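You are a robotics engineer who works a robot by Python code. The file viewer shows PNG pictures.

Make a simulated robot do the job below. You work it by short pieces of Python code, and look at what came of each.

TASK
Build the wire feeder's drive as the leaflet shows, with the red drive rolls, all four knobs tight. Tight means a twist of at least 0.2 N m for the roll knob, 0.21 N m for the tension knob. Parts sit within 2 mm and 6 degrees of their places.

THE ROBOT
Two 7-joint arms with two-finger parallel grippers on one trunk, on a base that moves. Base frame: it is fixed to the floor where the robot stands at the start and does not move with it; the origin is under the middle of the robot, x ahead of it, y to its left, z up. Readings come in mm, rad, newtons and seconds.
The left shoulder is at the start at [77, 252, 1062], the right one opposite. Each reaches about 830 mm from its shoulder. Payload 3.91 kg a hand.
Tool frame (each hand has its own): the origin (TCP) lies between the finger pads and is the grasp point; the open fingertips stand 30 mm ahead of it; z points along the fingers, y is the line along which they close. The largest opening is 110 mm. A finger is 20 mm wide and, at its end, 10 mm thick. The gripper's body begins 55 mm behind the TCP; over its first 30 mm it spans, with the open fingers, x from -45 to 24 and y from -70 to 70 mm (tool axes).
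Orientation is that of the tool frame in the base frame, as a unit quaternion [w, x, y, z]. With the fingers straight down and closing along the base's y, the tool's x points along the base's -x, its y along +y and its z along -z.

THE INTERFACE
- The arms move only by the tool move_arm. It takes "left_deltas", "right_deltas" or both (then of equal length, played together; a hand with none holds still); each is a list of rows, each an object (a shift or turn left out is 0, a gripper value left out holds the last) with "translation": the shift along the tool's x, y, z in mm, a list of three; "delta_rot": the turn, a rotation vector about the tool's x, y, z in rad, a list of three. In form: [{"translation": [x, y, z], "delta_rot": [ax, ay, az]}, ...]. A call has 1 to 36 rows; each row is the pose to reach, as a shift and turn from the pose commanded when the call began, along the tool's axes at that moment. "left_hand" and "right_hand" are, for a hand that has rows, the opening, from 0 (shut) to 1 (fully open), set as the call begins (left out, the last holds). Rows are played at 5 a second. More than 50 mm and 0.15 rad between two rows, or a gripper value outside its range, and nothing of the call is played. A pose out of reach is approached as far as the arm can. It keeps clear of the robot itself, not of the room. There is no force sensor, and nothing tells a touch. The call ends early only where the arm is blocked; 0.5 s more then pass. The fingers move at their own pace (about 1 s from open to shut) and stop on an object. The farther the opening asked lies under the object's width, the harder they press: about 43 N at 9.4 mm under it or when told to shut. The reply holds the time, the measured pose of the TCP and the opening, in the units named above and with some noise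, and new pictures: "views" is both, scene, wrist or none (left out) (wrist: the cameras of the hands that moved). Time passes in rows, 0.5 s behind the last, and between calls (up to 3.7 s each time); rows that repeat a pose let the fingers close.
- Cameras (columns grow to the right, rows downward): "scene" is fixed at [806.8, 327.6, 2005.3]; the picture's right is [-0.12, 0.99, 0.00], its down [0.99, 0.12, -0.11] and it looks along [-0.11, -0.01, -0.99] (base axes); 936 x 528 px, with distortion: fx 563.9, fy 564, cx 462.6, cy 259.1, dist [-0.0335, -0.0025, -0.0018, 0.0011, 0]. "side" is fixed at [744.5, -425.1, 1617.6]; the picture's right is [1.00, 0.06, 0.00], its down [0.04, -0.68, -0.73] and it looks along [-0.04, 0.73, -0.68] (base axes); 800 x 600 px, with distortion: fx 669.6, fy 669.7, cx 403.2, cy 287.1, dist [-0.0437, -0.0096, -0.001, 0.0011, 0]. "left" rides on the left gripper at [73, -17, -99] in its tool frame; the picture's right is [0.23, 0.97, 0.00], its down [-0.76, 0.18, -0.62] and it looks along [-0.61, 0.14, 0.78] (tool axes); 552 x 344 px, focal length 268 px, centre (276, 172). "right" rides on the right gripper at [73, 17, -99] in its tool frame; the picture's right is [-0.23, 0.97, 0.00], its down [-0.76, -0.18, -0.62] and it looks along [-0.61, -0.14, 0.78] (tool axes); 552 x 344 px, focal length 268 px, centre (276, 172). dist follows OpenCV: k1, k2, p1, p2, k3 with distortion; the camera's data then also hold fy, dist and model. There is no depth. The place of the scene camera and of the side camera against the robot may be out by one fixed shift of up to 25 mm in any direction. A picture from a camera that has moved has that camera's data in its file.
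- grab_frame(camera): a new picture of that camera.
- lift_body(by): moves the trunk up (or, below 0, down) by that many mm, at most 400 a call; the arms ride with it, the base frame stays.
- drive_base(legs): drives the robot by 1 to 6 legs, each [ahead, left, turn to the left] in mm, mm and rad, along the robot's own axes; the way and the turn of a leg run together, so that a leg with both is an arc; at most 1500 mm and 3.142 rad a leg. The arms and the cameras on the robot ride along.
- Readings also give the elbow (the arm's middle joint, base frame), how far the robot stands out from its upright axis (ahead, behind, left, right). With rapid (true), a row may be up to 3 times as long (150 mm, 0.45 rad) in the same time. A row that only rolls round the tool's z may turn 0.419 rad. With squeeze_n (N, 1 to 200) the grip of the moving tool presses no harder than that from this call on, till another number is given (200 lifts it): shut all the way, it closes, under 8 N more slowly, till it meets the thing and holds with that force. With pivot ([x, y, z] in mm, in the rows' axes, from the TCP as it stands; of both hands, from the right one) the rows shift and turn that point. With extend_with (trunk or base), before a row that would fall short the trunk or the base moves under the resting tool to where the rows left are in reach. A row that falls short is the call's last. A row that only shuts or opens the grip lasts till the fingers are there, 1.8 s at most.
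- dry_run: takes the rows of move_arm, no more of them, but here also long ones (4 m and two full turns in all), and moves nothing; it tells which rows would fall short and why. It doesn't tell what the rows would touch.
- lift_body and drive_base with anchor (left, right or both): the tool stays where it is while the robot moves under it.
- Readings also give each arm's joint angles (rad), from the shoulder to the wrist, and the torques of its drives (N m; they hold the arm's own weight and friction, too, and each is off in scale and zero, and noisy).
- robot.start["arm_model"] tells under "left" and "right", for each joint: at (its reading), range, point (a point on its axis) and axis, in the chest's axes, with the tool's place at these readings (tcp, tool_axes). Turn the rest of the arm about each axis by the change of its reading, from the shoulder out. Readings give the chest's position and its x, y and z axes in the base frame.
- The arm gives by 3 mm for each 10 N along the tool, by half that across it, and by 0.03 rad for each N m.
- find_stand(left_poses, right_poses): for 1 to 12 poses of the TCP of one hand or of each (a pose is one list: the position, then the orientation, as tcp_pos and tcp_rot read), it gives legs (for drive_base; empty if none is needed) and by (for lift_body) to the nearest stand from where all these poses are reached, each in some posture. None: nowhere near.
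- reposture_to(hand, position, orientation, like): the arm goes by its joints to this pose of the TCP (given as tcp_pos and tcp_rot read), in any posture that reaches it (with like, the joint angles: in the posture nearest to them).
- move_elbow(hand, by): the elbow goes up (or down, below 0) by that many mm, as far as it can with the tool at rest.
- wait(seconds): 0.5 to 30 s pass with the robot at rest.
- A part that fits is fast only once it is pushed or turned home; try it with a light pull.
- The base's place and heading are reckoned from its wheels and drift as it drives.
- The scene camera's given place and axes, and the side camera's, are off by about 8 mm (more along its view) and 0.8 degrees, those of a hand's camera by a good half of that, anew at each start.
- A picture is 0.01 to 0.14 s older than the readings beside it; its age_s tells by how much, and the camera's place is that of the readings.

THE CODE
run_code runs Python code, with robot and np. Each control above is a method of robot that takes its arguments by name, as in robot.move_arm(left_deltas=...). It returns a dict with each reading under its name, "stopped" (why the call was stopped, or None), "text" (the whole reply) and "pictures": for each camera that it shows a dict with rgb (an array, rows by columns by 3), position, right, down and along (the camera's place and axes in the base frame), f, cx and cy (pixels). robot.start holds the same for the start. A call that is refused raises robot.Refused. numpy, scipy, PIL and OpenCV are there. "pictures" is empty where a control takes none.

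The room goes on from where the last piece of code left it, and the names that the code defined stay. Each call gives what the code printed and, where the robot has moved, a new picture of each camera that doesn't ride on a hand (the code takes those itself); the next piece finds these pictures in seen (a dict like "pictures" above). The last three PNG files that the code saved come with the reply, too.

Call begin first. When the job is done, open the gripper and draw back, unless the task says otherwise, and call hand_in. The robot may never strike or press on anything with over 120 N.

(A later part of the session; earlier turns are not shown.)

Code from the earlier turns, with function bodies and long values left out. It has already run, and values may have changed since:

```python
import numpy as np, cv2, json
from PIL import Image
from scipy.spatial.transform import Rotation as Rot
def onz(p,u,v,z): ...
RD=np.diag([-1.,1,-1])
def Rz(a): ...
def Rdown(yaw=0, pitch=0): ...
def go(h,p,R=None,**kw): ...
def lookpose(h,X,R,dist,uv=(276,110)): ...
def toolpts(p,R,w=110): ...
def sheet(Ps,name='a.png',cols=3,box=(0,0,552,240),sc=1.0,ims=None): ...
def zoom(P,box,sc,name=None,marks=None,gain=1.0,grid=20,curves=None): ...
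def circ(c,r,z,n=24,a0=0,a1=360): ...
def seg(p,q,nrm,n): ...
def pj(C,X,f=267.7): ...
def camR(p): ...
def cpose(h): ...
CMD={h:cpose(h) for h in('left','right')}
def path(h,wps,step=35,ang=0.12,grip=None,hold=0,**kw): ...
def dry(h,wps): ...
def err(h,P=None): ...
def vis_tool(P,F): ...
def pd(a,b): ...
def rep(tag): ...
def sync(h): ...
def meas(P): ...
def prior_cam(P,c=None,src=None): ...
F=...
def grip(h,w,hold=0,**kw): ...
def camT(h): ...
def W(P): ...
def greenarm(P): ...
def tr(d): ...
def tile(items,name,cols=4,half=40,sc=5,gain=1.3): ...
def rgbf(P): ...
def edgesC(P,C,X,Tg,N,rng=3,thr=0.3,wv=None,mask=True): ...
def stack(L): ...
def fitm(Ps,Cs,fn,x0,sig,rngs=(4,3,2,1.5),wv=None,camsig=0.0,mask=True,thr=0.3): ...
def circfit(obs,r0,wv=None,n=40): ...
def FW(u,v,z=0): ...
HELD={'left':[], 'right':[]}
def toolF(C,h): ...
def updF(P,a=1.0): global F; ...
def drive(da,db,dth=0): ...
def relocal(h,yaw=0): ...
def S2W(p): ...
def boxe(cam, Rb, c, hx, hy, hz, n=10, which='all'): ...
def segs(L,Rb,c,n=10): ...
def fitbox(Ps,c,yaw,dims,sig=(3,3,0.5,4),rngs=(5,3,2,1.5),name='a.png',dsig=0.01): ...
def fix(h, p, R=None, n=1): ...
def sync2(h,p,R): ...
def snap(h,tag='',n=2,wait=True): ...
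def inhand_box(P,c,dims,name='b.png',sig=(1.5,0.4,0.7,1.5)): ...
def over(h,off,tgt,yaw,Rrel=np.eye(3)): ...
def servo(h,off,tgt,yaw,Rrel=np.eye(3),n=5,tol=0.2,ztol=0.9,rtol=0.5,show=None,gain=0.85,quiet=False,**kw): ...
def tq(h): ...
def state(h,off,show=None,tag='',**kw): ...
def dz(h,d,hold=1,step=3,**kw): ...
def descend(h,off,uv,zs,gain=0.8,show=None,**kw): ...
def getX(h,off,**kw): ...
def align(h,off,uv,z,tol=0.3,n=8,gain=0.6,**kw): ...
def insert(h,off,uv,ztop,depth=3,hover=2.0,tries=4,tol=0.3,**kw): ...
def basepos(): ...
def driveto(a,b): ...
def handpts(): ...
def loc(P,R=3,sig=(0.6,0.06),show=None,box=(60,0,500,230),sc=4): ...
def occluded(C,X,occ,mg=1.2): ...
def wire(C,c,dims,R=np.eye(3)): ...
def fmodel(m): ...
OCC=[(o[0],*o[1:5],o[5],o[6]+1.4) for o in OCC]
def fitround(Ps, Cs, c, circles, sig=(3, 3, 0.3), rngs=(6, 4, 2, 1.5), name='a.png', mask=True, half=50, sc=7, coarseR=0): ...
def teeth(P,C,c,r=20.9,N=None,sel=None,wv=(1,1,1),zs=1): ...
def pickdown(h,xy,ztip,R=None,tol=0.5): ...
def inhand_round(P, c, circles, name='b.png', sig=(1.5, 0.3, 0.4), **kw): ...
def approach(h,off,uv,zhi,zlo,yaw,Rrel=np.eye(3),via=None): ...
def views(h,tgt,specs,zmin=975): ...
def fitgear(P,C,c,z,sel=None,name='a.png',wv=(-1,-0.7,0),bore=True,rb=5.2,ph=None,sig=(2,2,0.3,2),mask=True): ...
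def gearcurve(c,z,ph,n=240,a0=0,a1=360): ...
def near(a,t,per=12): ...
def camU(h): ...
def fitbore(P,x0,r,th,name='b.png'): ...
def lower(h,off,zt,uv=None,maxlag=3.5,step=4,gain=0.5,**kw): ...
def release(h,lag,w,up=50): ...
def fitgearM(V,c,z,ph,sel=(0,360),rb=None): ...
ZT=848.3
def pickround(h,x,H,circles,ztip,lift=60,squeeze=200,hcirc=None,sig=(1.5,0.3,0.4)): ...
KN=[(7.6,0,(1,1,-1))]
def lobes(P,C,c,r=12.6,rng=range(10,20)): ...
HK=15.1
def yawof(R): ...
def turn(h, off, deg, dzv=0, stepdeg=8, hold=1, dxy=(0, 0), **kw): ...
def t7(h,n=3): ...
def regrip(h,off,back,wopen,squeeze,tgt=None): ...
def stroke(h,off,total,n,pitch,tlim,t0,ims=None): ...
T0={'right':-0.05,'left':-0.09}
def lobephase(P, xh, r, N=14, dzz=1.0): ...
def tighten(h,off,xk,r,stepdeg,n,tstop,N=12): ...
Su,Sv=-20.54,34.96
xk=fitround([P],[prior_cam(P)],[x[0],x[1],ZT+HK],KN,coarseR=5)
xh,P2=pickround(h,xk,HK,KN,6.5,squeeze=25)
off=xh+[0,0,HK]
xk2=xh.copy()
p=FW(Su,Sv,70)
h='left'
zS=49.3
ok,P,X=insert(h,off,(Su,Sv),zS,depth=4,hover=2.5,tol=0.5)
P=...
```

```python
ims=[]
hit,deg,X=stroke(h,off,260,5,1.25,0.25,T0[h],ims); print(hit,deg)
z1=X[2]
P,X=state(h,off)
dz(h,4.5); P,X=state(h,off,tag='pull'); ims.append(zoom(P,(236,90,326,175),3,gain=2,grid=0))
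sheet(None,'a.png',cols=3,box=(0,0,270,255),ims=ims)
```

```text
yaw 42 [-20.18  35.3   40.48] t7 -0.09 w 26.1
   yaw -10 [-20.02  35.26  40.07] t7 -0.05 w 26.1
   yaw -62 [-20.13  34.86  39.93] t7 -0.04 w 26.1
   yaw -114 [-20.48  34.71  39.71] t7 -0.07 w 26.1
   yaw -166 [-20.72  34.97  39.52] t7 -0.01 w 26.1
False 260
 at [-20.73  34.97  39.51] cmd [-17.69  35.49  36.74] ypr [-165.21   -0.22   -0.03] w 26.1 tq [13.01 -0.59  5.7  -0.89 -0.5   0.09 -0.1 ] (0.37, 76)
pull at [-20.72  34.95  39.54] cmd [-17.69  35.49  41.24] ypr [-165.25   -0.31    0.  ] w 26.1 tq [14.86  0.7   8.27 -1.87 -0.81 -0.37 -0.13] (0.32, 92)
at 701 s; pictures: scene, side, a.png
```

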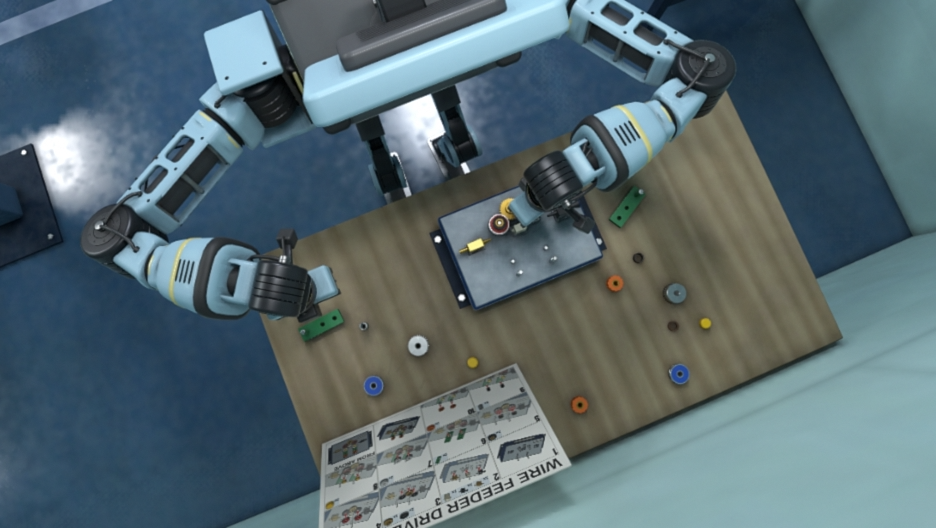

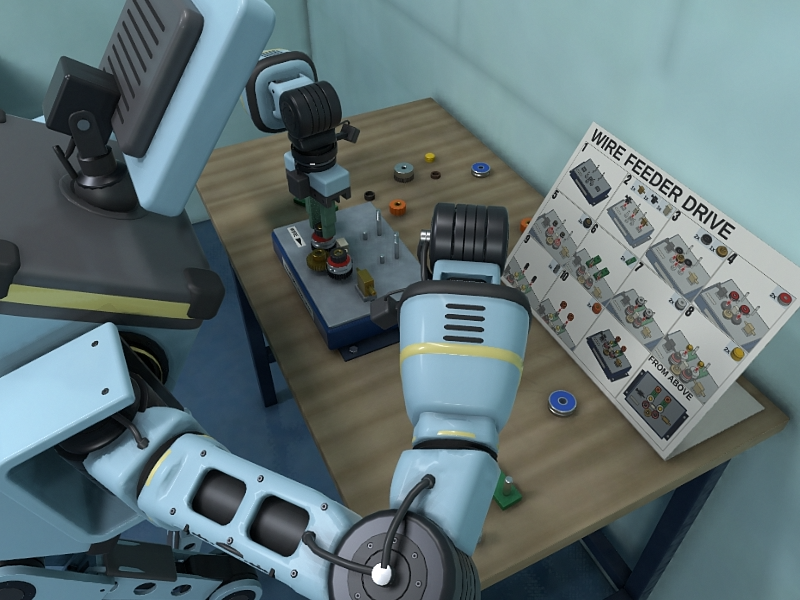

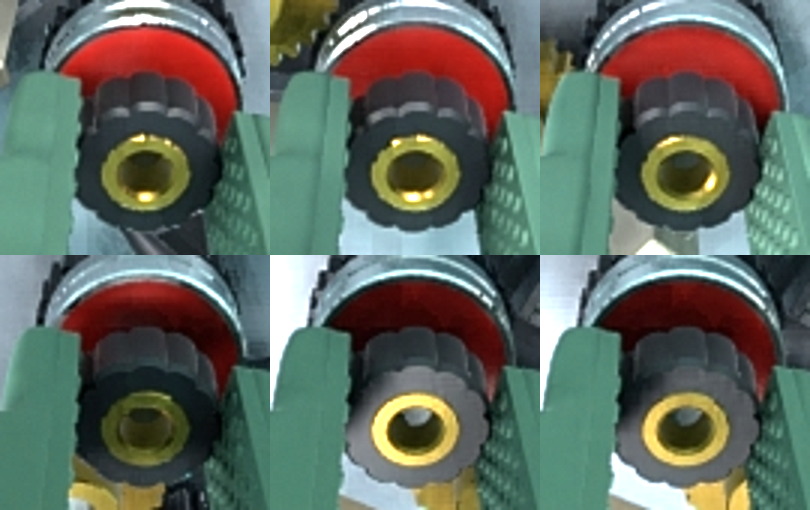

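```python
dz(h,-1.5); grip(h,33); P,X=state(h,off,tag='open')
zk=39.5; ims=[]
for k in range(5):
    regrip(h,off,260,33,12,(Su,Sv,max(zk,35.2))); P,X=state(h,off,tag='grip')
    hit,deg,X=stroke(h,off,260,4,1.25,0.16,T0[h],ims); zk-=deg/360*1.25; print(k,hit,deg,zk)
    if hit: break
sheet(None,'a.png',cols=4,box=(0,0,270,255),ims=ims)
```

```text
open at [-19.95  36.69  38.54] cmd [-17.69  35.49  39.74] ypr [-165.21   -0.1    -0.33] w 34.9 tq [14.79 -1.14  7.59 -0.7   0.01 -0.01 -0.13] (0.34, 75)
grip at [-20.72  35.53  40.75] cmd [-18.33  35.54  39.7 ] ypr [94.64 -0.11  0.27] w 26.2 tq [14.22 -1.46  7.18 -2.03 -0.05  0.04 -0.1 ] (0.31, 93)
   yaw 29 [-19.87  35.51  40.14] t7 -0.01 w 26.2
   yaw -36 [-19.84  34.8   39.96] t7 -0.04 w 26.1
   yaw -101 [-20.24  35.41  39.47] t7 0.06 w 25.6
   yaw -166 [-19.98  35.16  39.17] t7 -0.02 w 25.6
0 False 260 38.59722222222222
grip at [-20.6   34.67  38.97] cmd [-18.33  35.54  38.8 ] ypr [95.02 -0.12  0.1 ] w 26.2 tq [14.69 -1.19  7.31 -2.31 -0.15  0.05 -0.1 ] (0.32, 92)
   yaw 29 [-20.54  35.06  38.6 ] t7 -0.12 w 26.2
   yaw -36 [-20.41  35.22  38.39] t7 -0.05 w 26.2
   yaw -101 [-20.31  35.11  38.  ] t7 -0.02 w 26.2
   yaw -166 [-20.09  35.07  37.98] t7 -0.08 w 26.2
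1 False 260 37.69444444444444
grip at [-20.66  34.24  37.47] cmd [-18.72  35.14  37.33] ypr [94.61 -0.05  0.25] w 26.3 tq [14.42 -1.61  7.49 -2.05  0.02  0.06 -0.07] (0.32, 93)
   yaw 29 [-20.91  34.86  37.11] t7 -0.04 w 26.3
   yaw -36 [-20.88  35.55  36.78] t7 -0.04 w 26.3
   yaw -101 [-20.28  35.5   36.48] t7 -0.05 w 26.3
   yaw -166 [-19.91  35.23  36.32] t7 0.04 w 26.3
2 False 260 36.791666666666664
grip at [-20.64  34.48  37.05] cmd [-18.72  35.14  36.43] ypr [94.74  0.07  0.14] w 25.5 tq [14.12 -1.29  7.66 -1.75 -0.02  0.07 -0.06] (0.32, 90)
   yaw 29 [-20.73  34.98  36.57] t7 -0.15 w 25.5
   yaw -36 [-20.59  35.29  36.49] t7 -0.12 w 25.5
   yaw -101 [-20.23  35.35  36.11] t7 -0.08 w 25.5
   yaw -166 [-20.21  35.13  35.81] t7 -0.07 w 25.5
3 False 260 35.888888888888886
grip at [-20.65  35.24  36.56] cmd [-18.58  35.86  35.74] ypr [94.81 -0.21  0.02] w 26.1 tq [14.1  -1.59  7.43 -1.81  0.12  0.12 -0.14] (0.35, 94)
   yaw 29 [-20.05  35.4   36.13] t7 -0.02 w 26.2
   yaw -36 [-20.05  34.87  35.88] t7 -0.16 w 26.2
   yaw -101 [-20.11  36.58  35.67] t7 -0.24 w 25.8
4 True 195.0 35.21180555555555
at 794 s; pictures: scene, side, a.png
```

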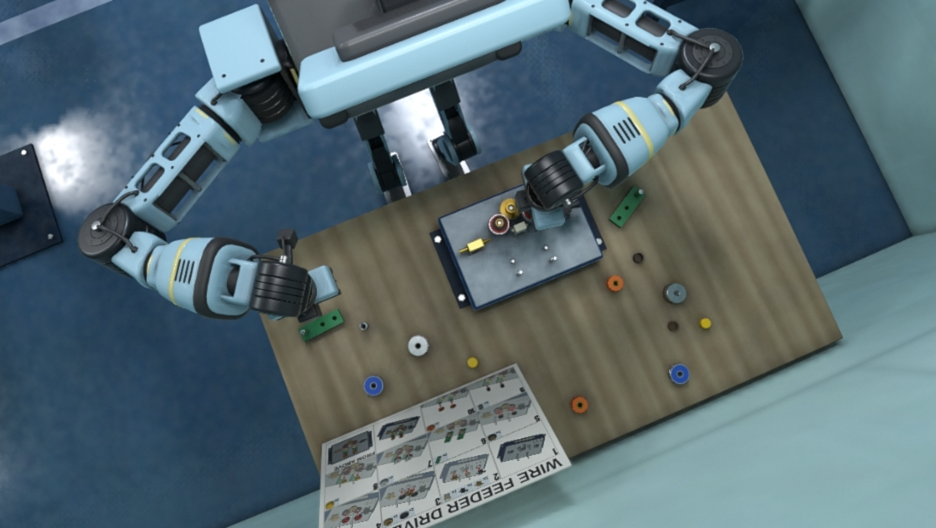

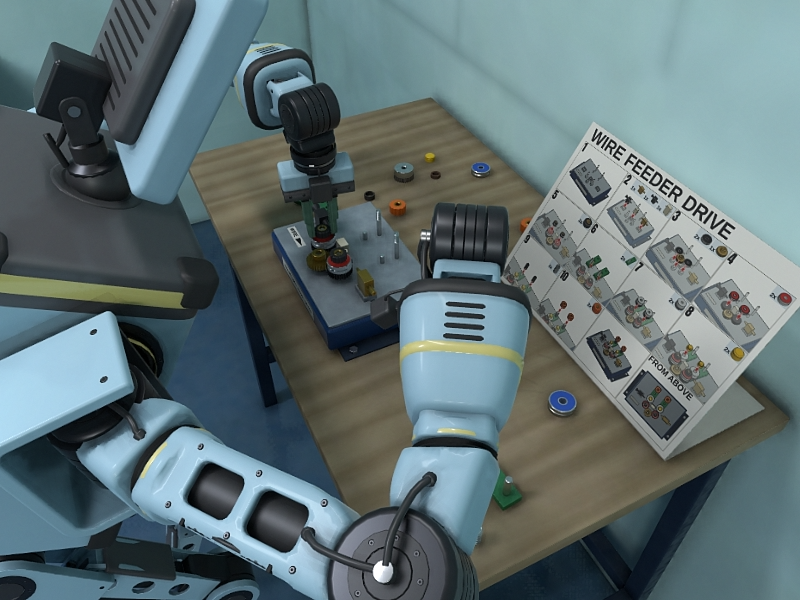

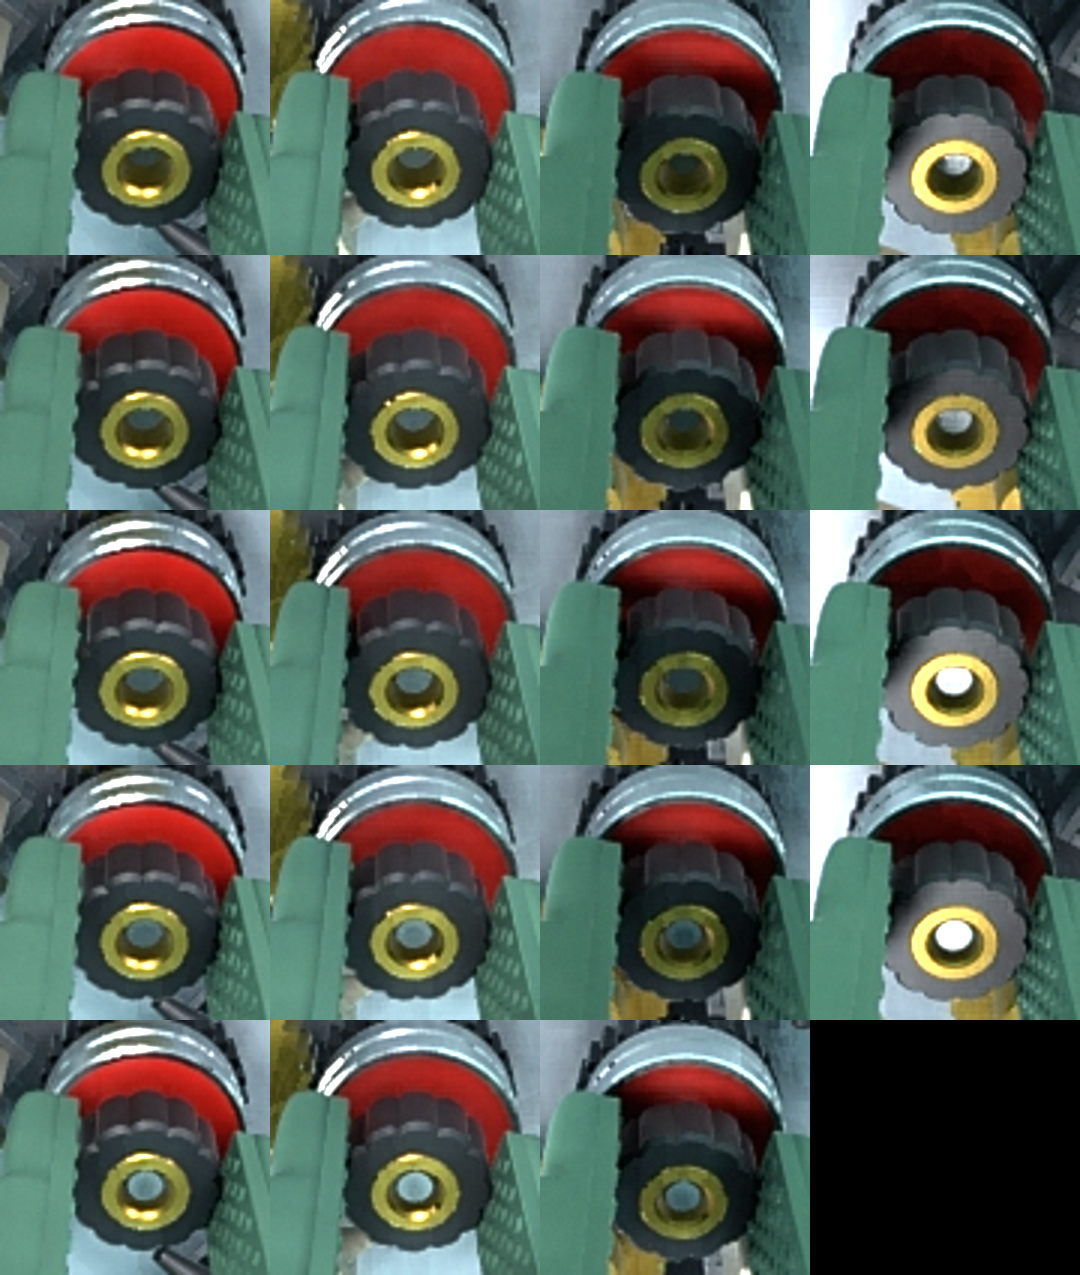

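```python
SG={'right':1,'left':-1}
def tighten(h,off,xk,r,stepdeg,n,tstop,N=12):
    ts=[]
    for i in range(n):
        turn(h,off,stepdeg,0,hold=0); t=SG[h]*(tq(h)[6]-T0[h]); ts.append(t); P=snap(h,wait=False); y=yawof(P['ms'][1]); ph,am=lobephase(P,xk,r,N)
        print('  yaw %.1f cmd %.1f t7 %.2f w %.1f lobe %.1f (%.2f) knob %.1f'%(y,yawof(CMD[h][1]),t,P['w'],ph,am,(y+ph)%(360/N)))
        if len(ts)>=3 and np.mean(ts[-3:])>tstop or t>tstop+0.15: return True
    return False
grip(h,33); print('free',[t7(h,4)]); turn(h,off,-100,0); 
fr=[]
for i in range(5): turn(h,off,3,0,hold=0); fr.append(tq(h)[6])
print('free turning',fr,np.mean(fr))
P,X=align(h,off,(Su,Sv),35.3,0.5,n=4)
grip(h,0,hold=3,squeeze_n=25); P,X=state(h,off,tag='grip')
xk2=inhand_round(P,xk2,KN,rngs=(3,2,1.5,1.2),sig=(1.5,0.4,1))
print(tighten(h,off,xk2,13,3,25,0.36))
```

```text
free [-0.075]
free turning [np.float64(-0.14), np.float64(-0.01), np.float64(-0.13), np.float64(-0.18), np.float64(-0.07)] -0.10600000000000001
  aligned 2 [-20.9   34.95  35.75] err [ 0.36  0.01 -0.45] (0.28, 103)
grip at [-20.71  35.25  35.79] cmd [-18.59  35.19  36.55] ypr [-15.19   0.06   0.24] w 26.3 tq [14.11 -2.09  7.86 -1.01  0.29  0.44 -0.05] (0.31, 112)
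round [-1.53  0.18 20.64] 0.14 30
  yaw -18.6 cmd -18.7 t7 0.26 w 26.3 lobe 9.6 (0.28) knob 21.0
  yaw -21.5 cmd -21.7 t7 0.12 w 26.3 lobe 9.5 (0.28) knob 18.1
  yaw -24.3 cmd -24.7 t7 0.31 w 26.3 lobe 9.7 (0.28) knob 15.3
  yaw -27.5 cmd -27.7 t7 0.32 w 26.3 lobe 10.0 (0.29) knob 12.5
  yaw -30.4 cmd -30.7 t7 0.29 w 26.3 lobe 9.7 (0.28) knob 9.4
  yaw -33.4 cmd -33.7 t7 0.33 w 26.3 lobe 9.9 (0.29) knob 6.5
  yaw -36.0 cmd -36.7 t7 0.25 w 26.3 lobe 11.0 (0.31) knob 5.0
  yaw -39.3 cmd -39.7 t7 0.31 w 26.1 lobe 14.3 (0.33) knob 5.0
  yaw -42.4 cmd -42.7 t7 0.26 w 26.0 lobe 16.7 (0.35) knob 4.3
  yaw -45.5 cmd -45.7 t7 0.26 w 25.9 lobe 21.1 (0.26) knob 5.6
  yaw -48.7 cmd -48.7 t7 0.18 w 25.8 lobe 22.0 (0.36) knob 3.3
  yaw -51.4 cmd -51.7 t7 0.12 w 25.9 lobe 26.7 (0.48) knob 5.3
  yaw -54.4 cmd -54.7 t7 0.24 w 25.4 lobe 27.8 (0.34) knob 3.4
  yaw -57.4 cmd -57.7 t7 0.38 w 25.4 lobe 0.4 (0.33) knob 3.0
  yaw -60.0 cmd -60.7 t7 0.31 w 25.3 lobe 0.1 (0.28) knob 0.0
  yaw -63.1 cmd -63.7 t7 0.40 w 25.7 lobe 0.6 (0.33) knob 27.5
True
at 812 s; pictures: scene, side, b.png
```

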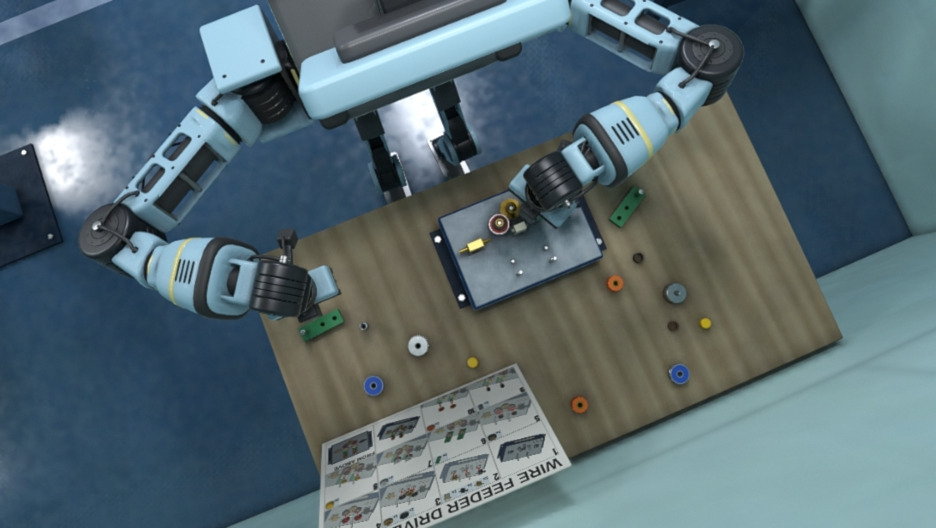

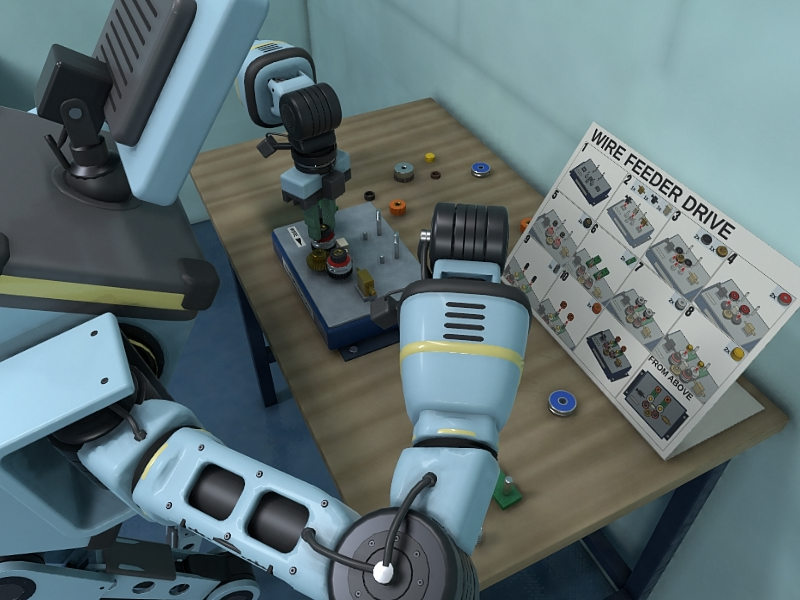

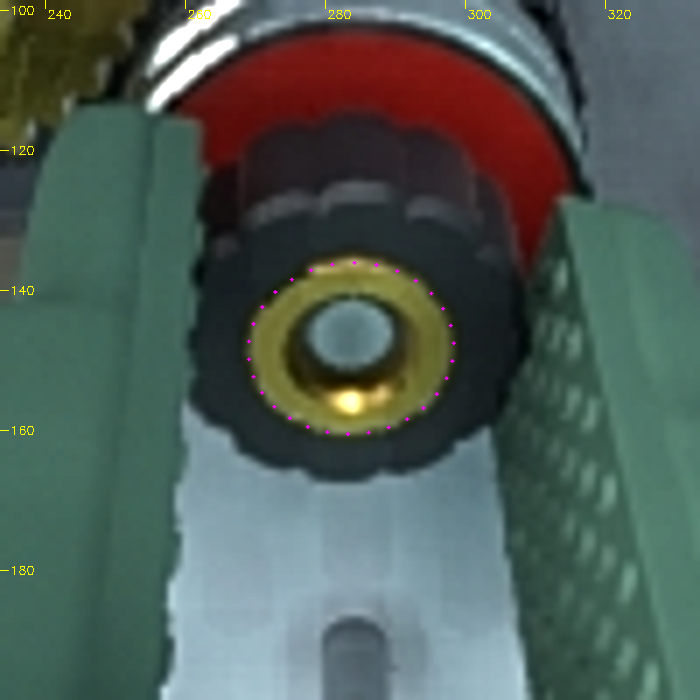

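```python
grip(h,34,hold=2); HELD[h]=[]; dz(h,70,step=8,hold=0)
OCC.append(('cyl',Su,Sv,13.5,35,51))
P=snap(h); zoom(P,(100,0,460,240),2,'b.png',gain=1.5)
Ps=[]
for yaw,pit in ((0,-15),(-50,-10),(40,-10)):
    R=Rdown(yaw,pit); p=lookpose(h,[770,312,ZT+10],R,235,(276,75)); t=dry(h,[(p,R)]); print(p,toolpts(p,R)[:,2].min(),t)
    if 'every' in t:
        go(h,p,R); Ps.append(snap(h))
sheet(Ps,'a.png',cols=2,box=(76,0,476,240),sc=2); print([P['id'] for P in Ps])
```

```text
[801.81 311.95 977.8 ] 946.2293826106242 every row is in reach
[783.64 295.67 980.11] 948.832506187798 every row is in reach
[786.33 325.64 980.11] 948.832506187798 every row is in reach
[481, 482, 483]
at 826 s; pictures: scene, side, b.png, a.png
```

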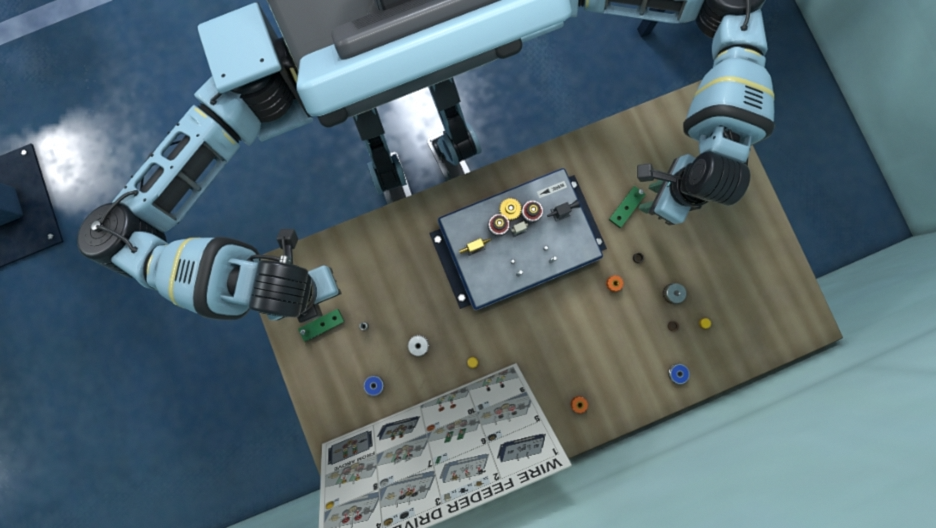

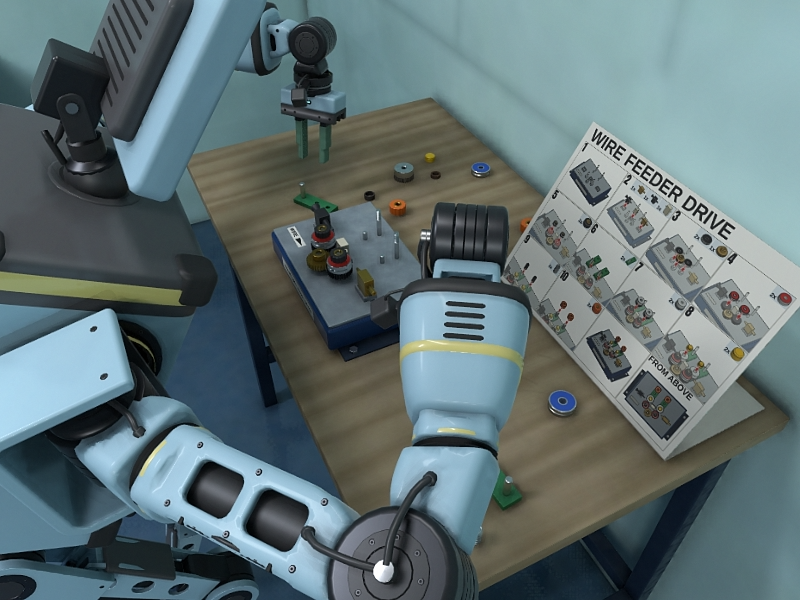

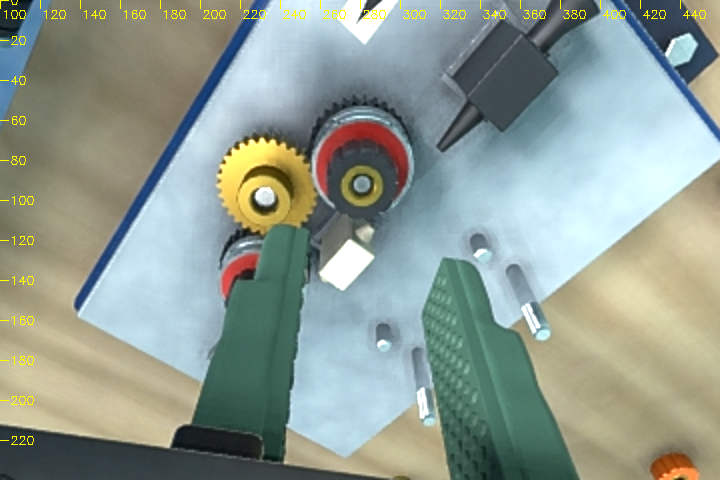

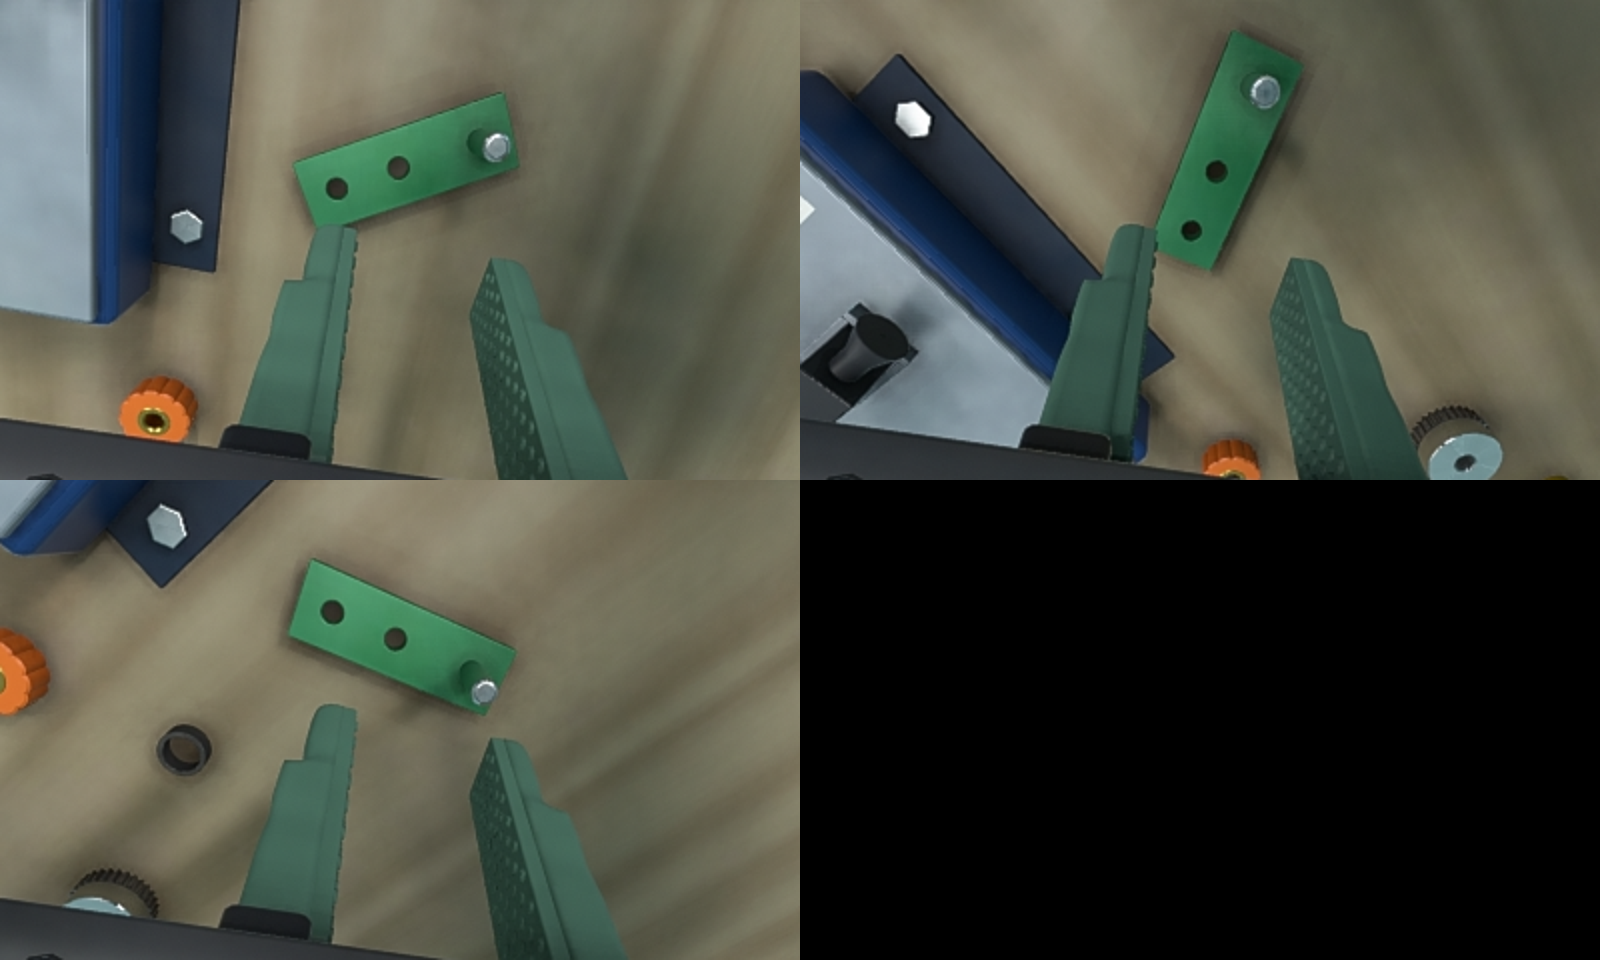

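```python
Q=W(Ps[0]); f2=lambda x,y:(76+x/2-0.25,y/2-0.25)
he=onz(Q,*f2(337,188),ZT+9.6); hm=onz(Q,*f2(398,167),ZT+9.6); print(he,hm,np.linalg.norm(he-hm))
yaw0=np.degrees(np.arctan2(*(he-hm)[1::-1])); print(yaw0)
AD=dict(x0=-48.6,x1=40.9,hw=15,dh=26.82,dp=-34.7,rh=4.55,rp=4.2,hp=32.4,th=9.6)
def armmodel(c,yaw,D,pin=True,R=None):
    cx=(D['x0']+D['x1'])/2; hl=(D['x1']-D['x0'])/2
    L=[seg([D['x0'],s*D['hw'],0],[D['x1'],s*D['hw'],0],[0,s,0],24) for s in(-1,1)]+[seg([D[k],-D['hw'],0],[D[k],D['hw'],0],[s,0,0],10) for k,s in(('x0',-1),('x1',1))]
    L+=[circ((0,0),D['rh'],0,20),circ((D['dh'],0),D['rh'],0,20)]
    if pin: L+=[circ((D['dp'],0),D['rp'],D['hp'],20)]
    X,Tg,N=stack(L); Rr=Rz(yaw) if R is None else R
    return X@Rr.T+np.array(c),Tg@Rr.T,N@Rr.T
keys=['x0','x1','hw','dh','dp','rh','rp','hp']
fn=lambda x:armmodel(x[:3],x[3],dict(zip(keys,x[4:])))
Cs=[prior_cam(P) for P in Ps]
x,e,n=fitm(Ps,Cs,fn,[*hm,yaw0]+[AD[k] for k in keys],[3,3,0.5,3]+[2,2,1,0.5,1,0.5,0.5,3],rngs=(4,3,2,1.5),camsig=1.0)
print(x,e,n,dict(zip(keys,x[4:].round(2))))
ims=[zoom(P,(200,10,360,150),5,marks=pj(C,fn(x)[0]),gain=1.3) for P,C in zip(Ps,Cs)]
Image.fromarray(np.hstack(ims)).save('a.png'); xa=x.copy()
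```

```text
[788.95 287.58 857.9 ] [775.59 310.82 857.9 ] 26.81156847719519
-60.11930188349445
[775.9  310.66 857.92 -60.72 -48.98  40.7   14.8   26.96 -34.51   4.53   4.75  33.67] 0.12 300 {'x0': np.float64(-48.98), 'x1': np.float64(40.7), 'hw': np.float64(14.8), 'dh': np.float64(26.96), 'dp': np.float64(-34.51), 'rh': np.float64(4.53), 'rp': np.float64(4.75), 'hp': np.float64(33.67)}
at 826 s; pictures: none, as the robot has not moved
```

View a.png

```text
The path a.png is not an absolute path, it should start with `/`. Maybe you meant /a.png?
```

```python
import os; print(os.getcwd())
ims=[zoom(P,(200,10,360,150),3,marks=pj(C,fn(xa)[0]),gain=1.3) for P,C in zip(Ps,Cs)]
Image.fromarray(np.hstack(ims)).save('c.png')
AD.update(x0=-48.9,x1=40.8,hw=14.85,dh=26.85,dp=-34.6,rh=4.53,rp=4.75,hp=33.3)
```

```text
/workdir/runs/start0
at 826 s; pictures: c.png
```

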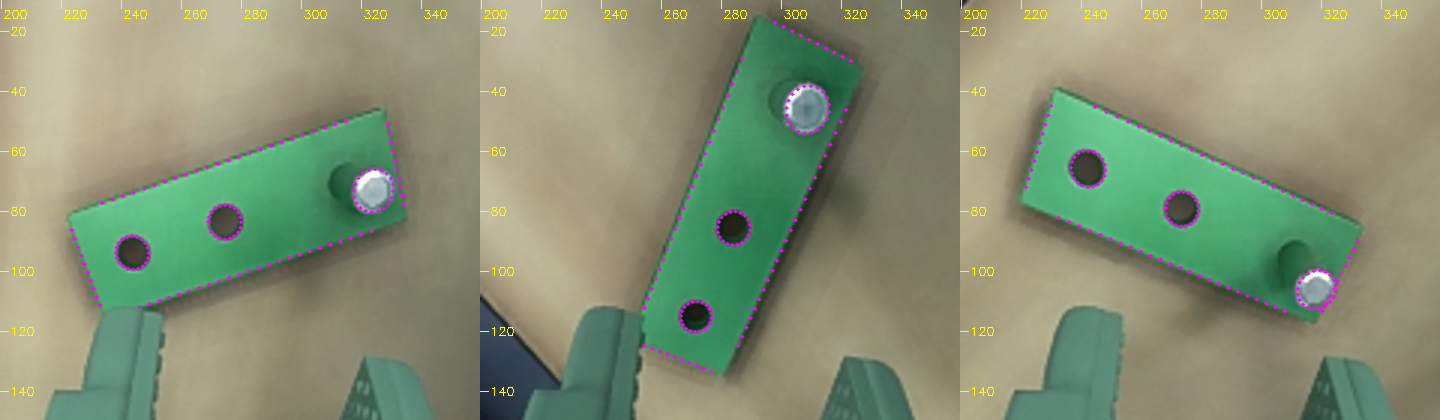

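```python
def fitarm(P,c,yaw,name='a.png',rngs=(3,2,1.5)):
    C=prior_cam(P); fn=lambda x:armmodel(x[:3],x[3],AD)
    x,e,n=fitm([P],[C],fn,[*c[:3],yaw],[3,3,0.4,3],rngs=rngs); print('arm',x,e,n)
    if name: zoom(P,(180,0,380,220),4,name,marks=pj(C,fn(x)[0]),gain=1.3)
    return x
h='left'; GX=12
R=Rdown(xa[3]); g=xa[:3]+Rz(xa[3])@[GX,0,0]
grip(h,46); path(h,[([g[0],g[1],975],R)]); fix(h,[g[0],g[1],915],R)
P=snap(h); xa=fitarm(P,[*xa[:2],ZT+9.6],xa[3],name=None); R=Rdown(xa[3]); g=xa[:3]+Rz(xa[3])@[GX,0,0]
P0=pickdown(h,g,ZT+2.2,R); x0=fitarm(P0,xa,xa[3]); print('in tool',P0['ms'][1].T@(x0[:3]-P0['ms'][0]),x0[3]-yawof(P0['ms'][1]))
```

```text
arm [775.73 310.97 857.99 -60.89] 0.2 118
pickdown err [-0.06  0.89 -0.4 ]
arm [775.98 310.81 857.79 -60.76] 0.25 106
in tool [11.06 -0.2  22.24] 0.005973036678334154
at 834 s; pictures: scene, side, a.png
```

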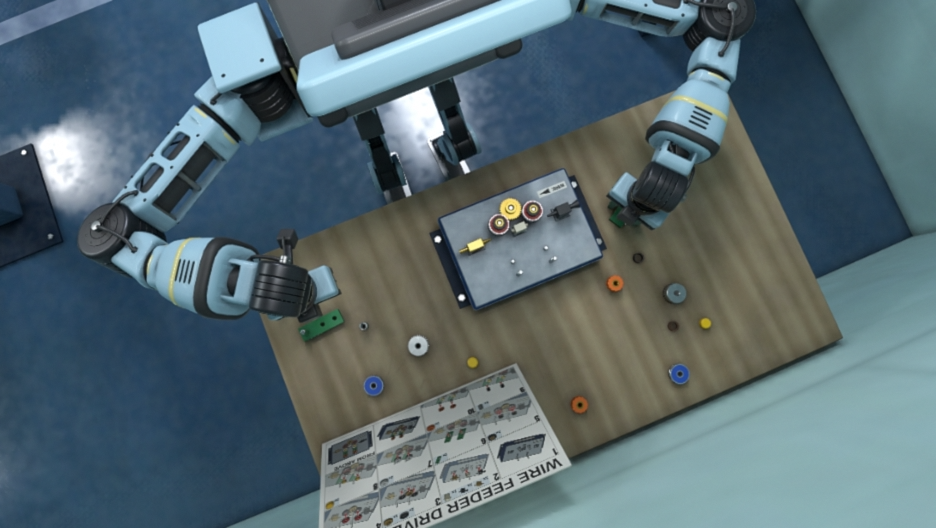

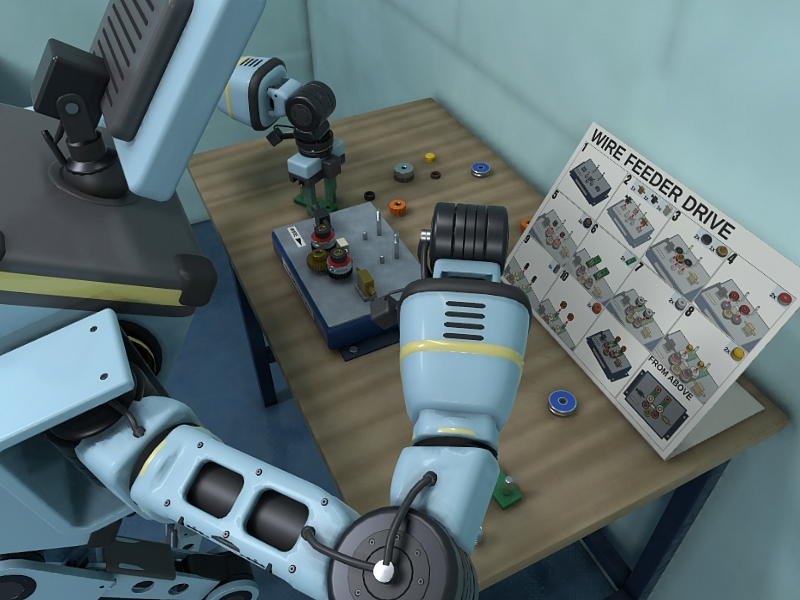

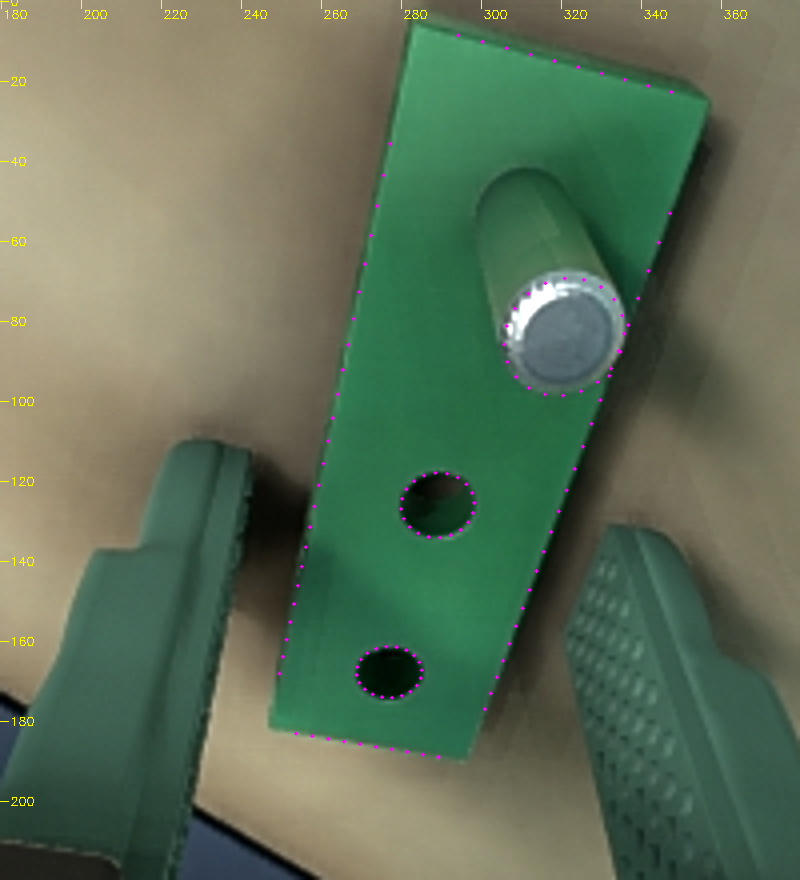

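```python
def inhand_arm(P,x0,name='a.png',sig=(1,0.5,0.4,1,1,0.7)):
    h=P['hand']; C=camU(h); w=P['w']
    Ro=lambda x:Rot.from_euler('ZYX',x[3:6],degrees=True).as_matrix()
    X0=armmodel(x0[:3],0,AD,pin=False,R=Ro(x0))[0]
    pin=np.array(x0[:3])+Ro(x0)@[AD['dp'],0,0]
    occ=[('box',-10,10,w/2,w/2+12,-30,60),('box',-10,10,-w/2-12,-w/2,-30,60),('cyl',pin[0],pin[1],5,pin[2],pin[2]+33.5)]
    vis=~occluded(C,X0,occ,mg=1.5)
    fn=lambda x:[m[vis] for m in armmodel(x[:3],0,AD,pin=False,R=Ro(x))]
    x,e,n=fitm([P],[C],fn,x0,sig,rngs=(3,2,1.5,1.2),mask=False,thr=0.2); print('in hand',x,e,n)
    if name: zoom(P,(200,0,380,210),4,name,marks=pj(C,fn(x)[0]),gain=1.3)
    return x,Ro(x)
it=P0['ms'][1].T@(x0[:3]-P0['ms'][0])
grip(h,0,hold=2,squeeze_n=200); P1=snap(h); print('w',P1['w'],P1['ms'][0])
xi1,_=inhand_arm(P1,[-it[0],0,-it[2],0,0,0],name=None)
dz(h,110,step=20,hold=0); P2=snap(h,n=3); print('w',P2['w'])
xi,Ro=inhand_arm(P2,xi1)
```

```text
w 28.8 [781.53 301.39 880.11]
in hand [-11.16   0.18 -22.16   0.36   0.55   0.09] 0.25 79
w 28.8
in hand [-11.56   0.04 -21.84   0.21   0.3    0.05] 0.16 73
at 837 s; pictures: scene, side, a.png
```

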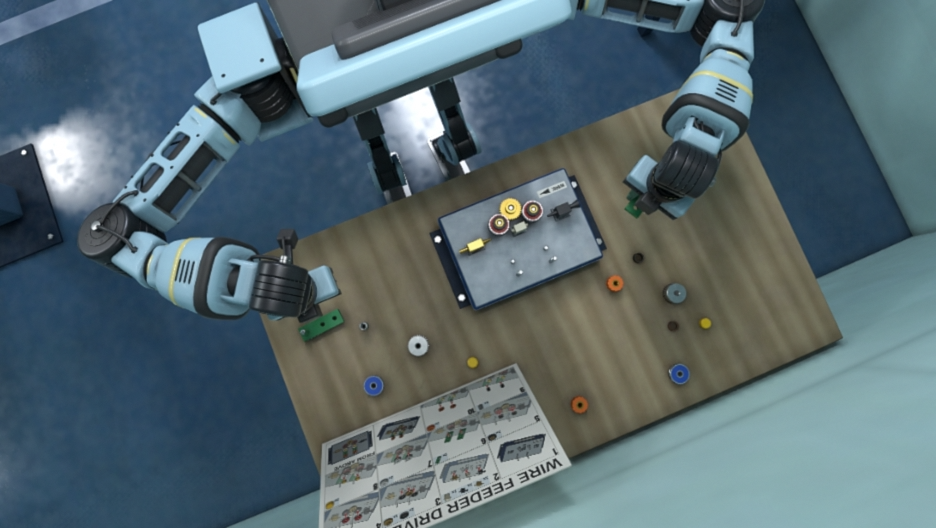

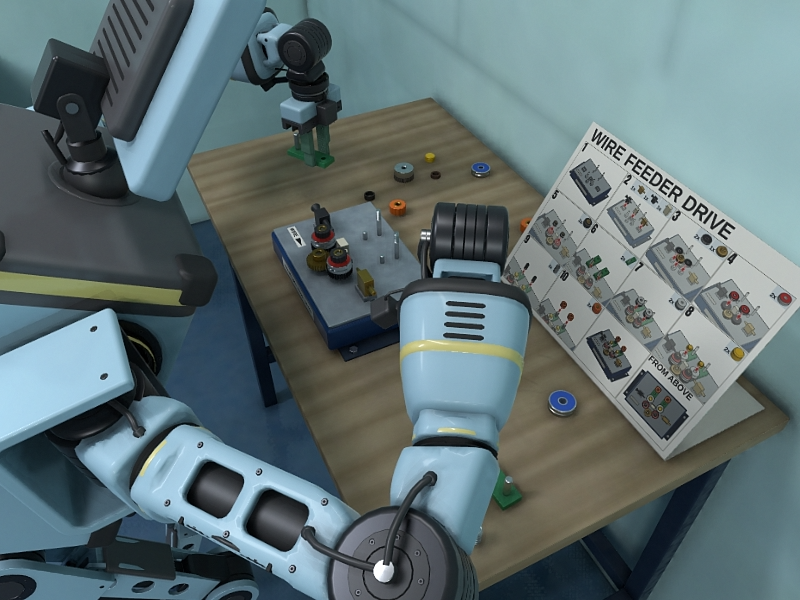

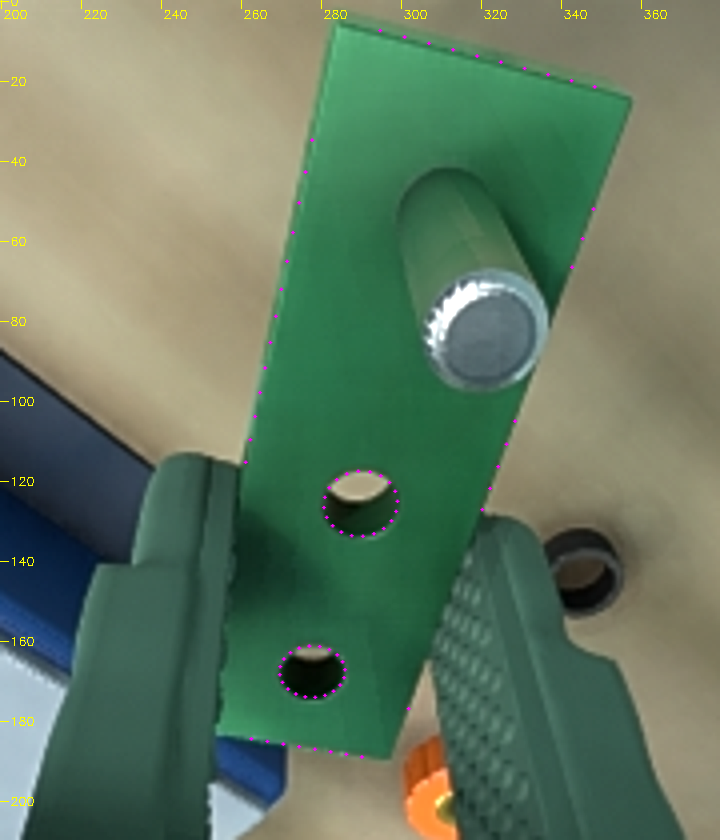

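```python
su,tu,zt=55.32,82.14,55.3
def armheld(h,xi,Ro):
    off=RD@(xi[:3]+Ro@[AD['dh'],0,-AD['th']]); Rrel=RD@Ro@RD
    HELD[h]=[('tool',(-xi[0]-AD['x1'],-15,-xi[2]),(-xi[0]-AD['x0'],15,-xi[2]+9.6)),('tcyl',-xi[0]-AD['dp'],0,5,-xi[2]-33.5,-xi[2])]
    return off,Rrel
off,Rrel=armheld(h,xi,Ro); print(off)
dz(h,1020-CMD[h][0][2],step=20,hold=0)
approach(h,off,(tu,Sv),zt+22,zt+5,0,Rrel)
P,X=servo(h,off,(tu,Sv,zt+4),0,Rrel,n=2,rtol=0.25,show='a.png'); P,X=state(h,off)
```

```text
[-15.24   0.15  31.58]
  servo 0 err [ 1.49  1.67 -0.14] rot [0.06 0.06 0.13] (0.32, 57)
  servo 1 err [-0.35  0.06  1.63] rot [ 0.04 -0.    0.15] (0.43, 58)
  servo 0 err [-0.18 -0.32 -2.37] rot [0.08 0.01 0.11] (0.36, 56)
  servo 1 err [ 0.16 -0.56 -0.33] rot [0.09 0.03 0.16] (0.37, 55)
  servo 2 err [0.35 0.55 0.1 ] rot [0.06 0.   0.18] (0.4, 56)
 at [81.78 34.42 59.2 ] cmd [83.58 35.83 59.55] ypr [-0.38 -0.31 -0.11] w 28.8 tq [16.8  -0.76  8.63 -0.52  0.15  0.02 -0.1 ] (0.41, 56)
at 844 s; pictures: scene, side, a.png
```

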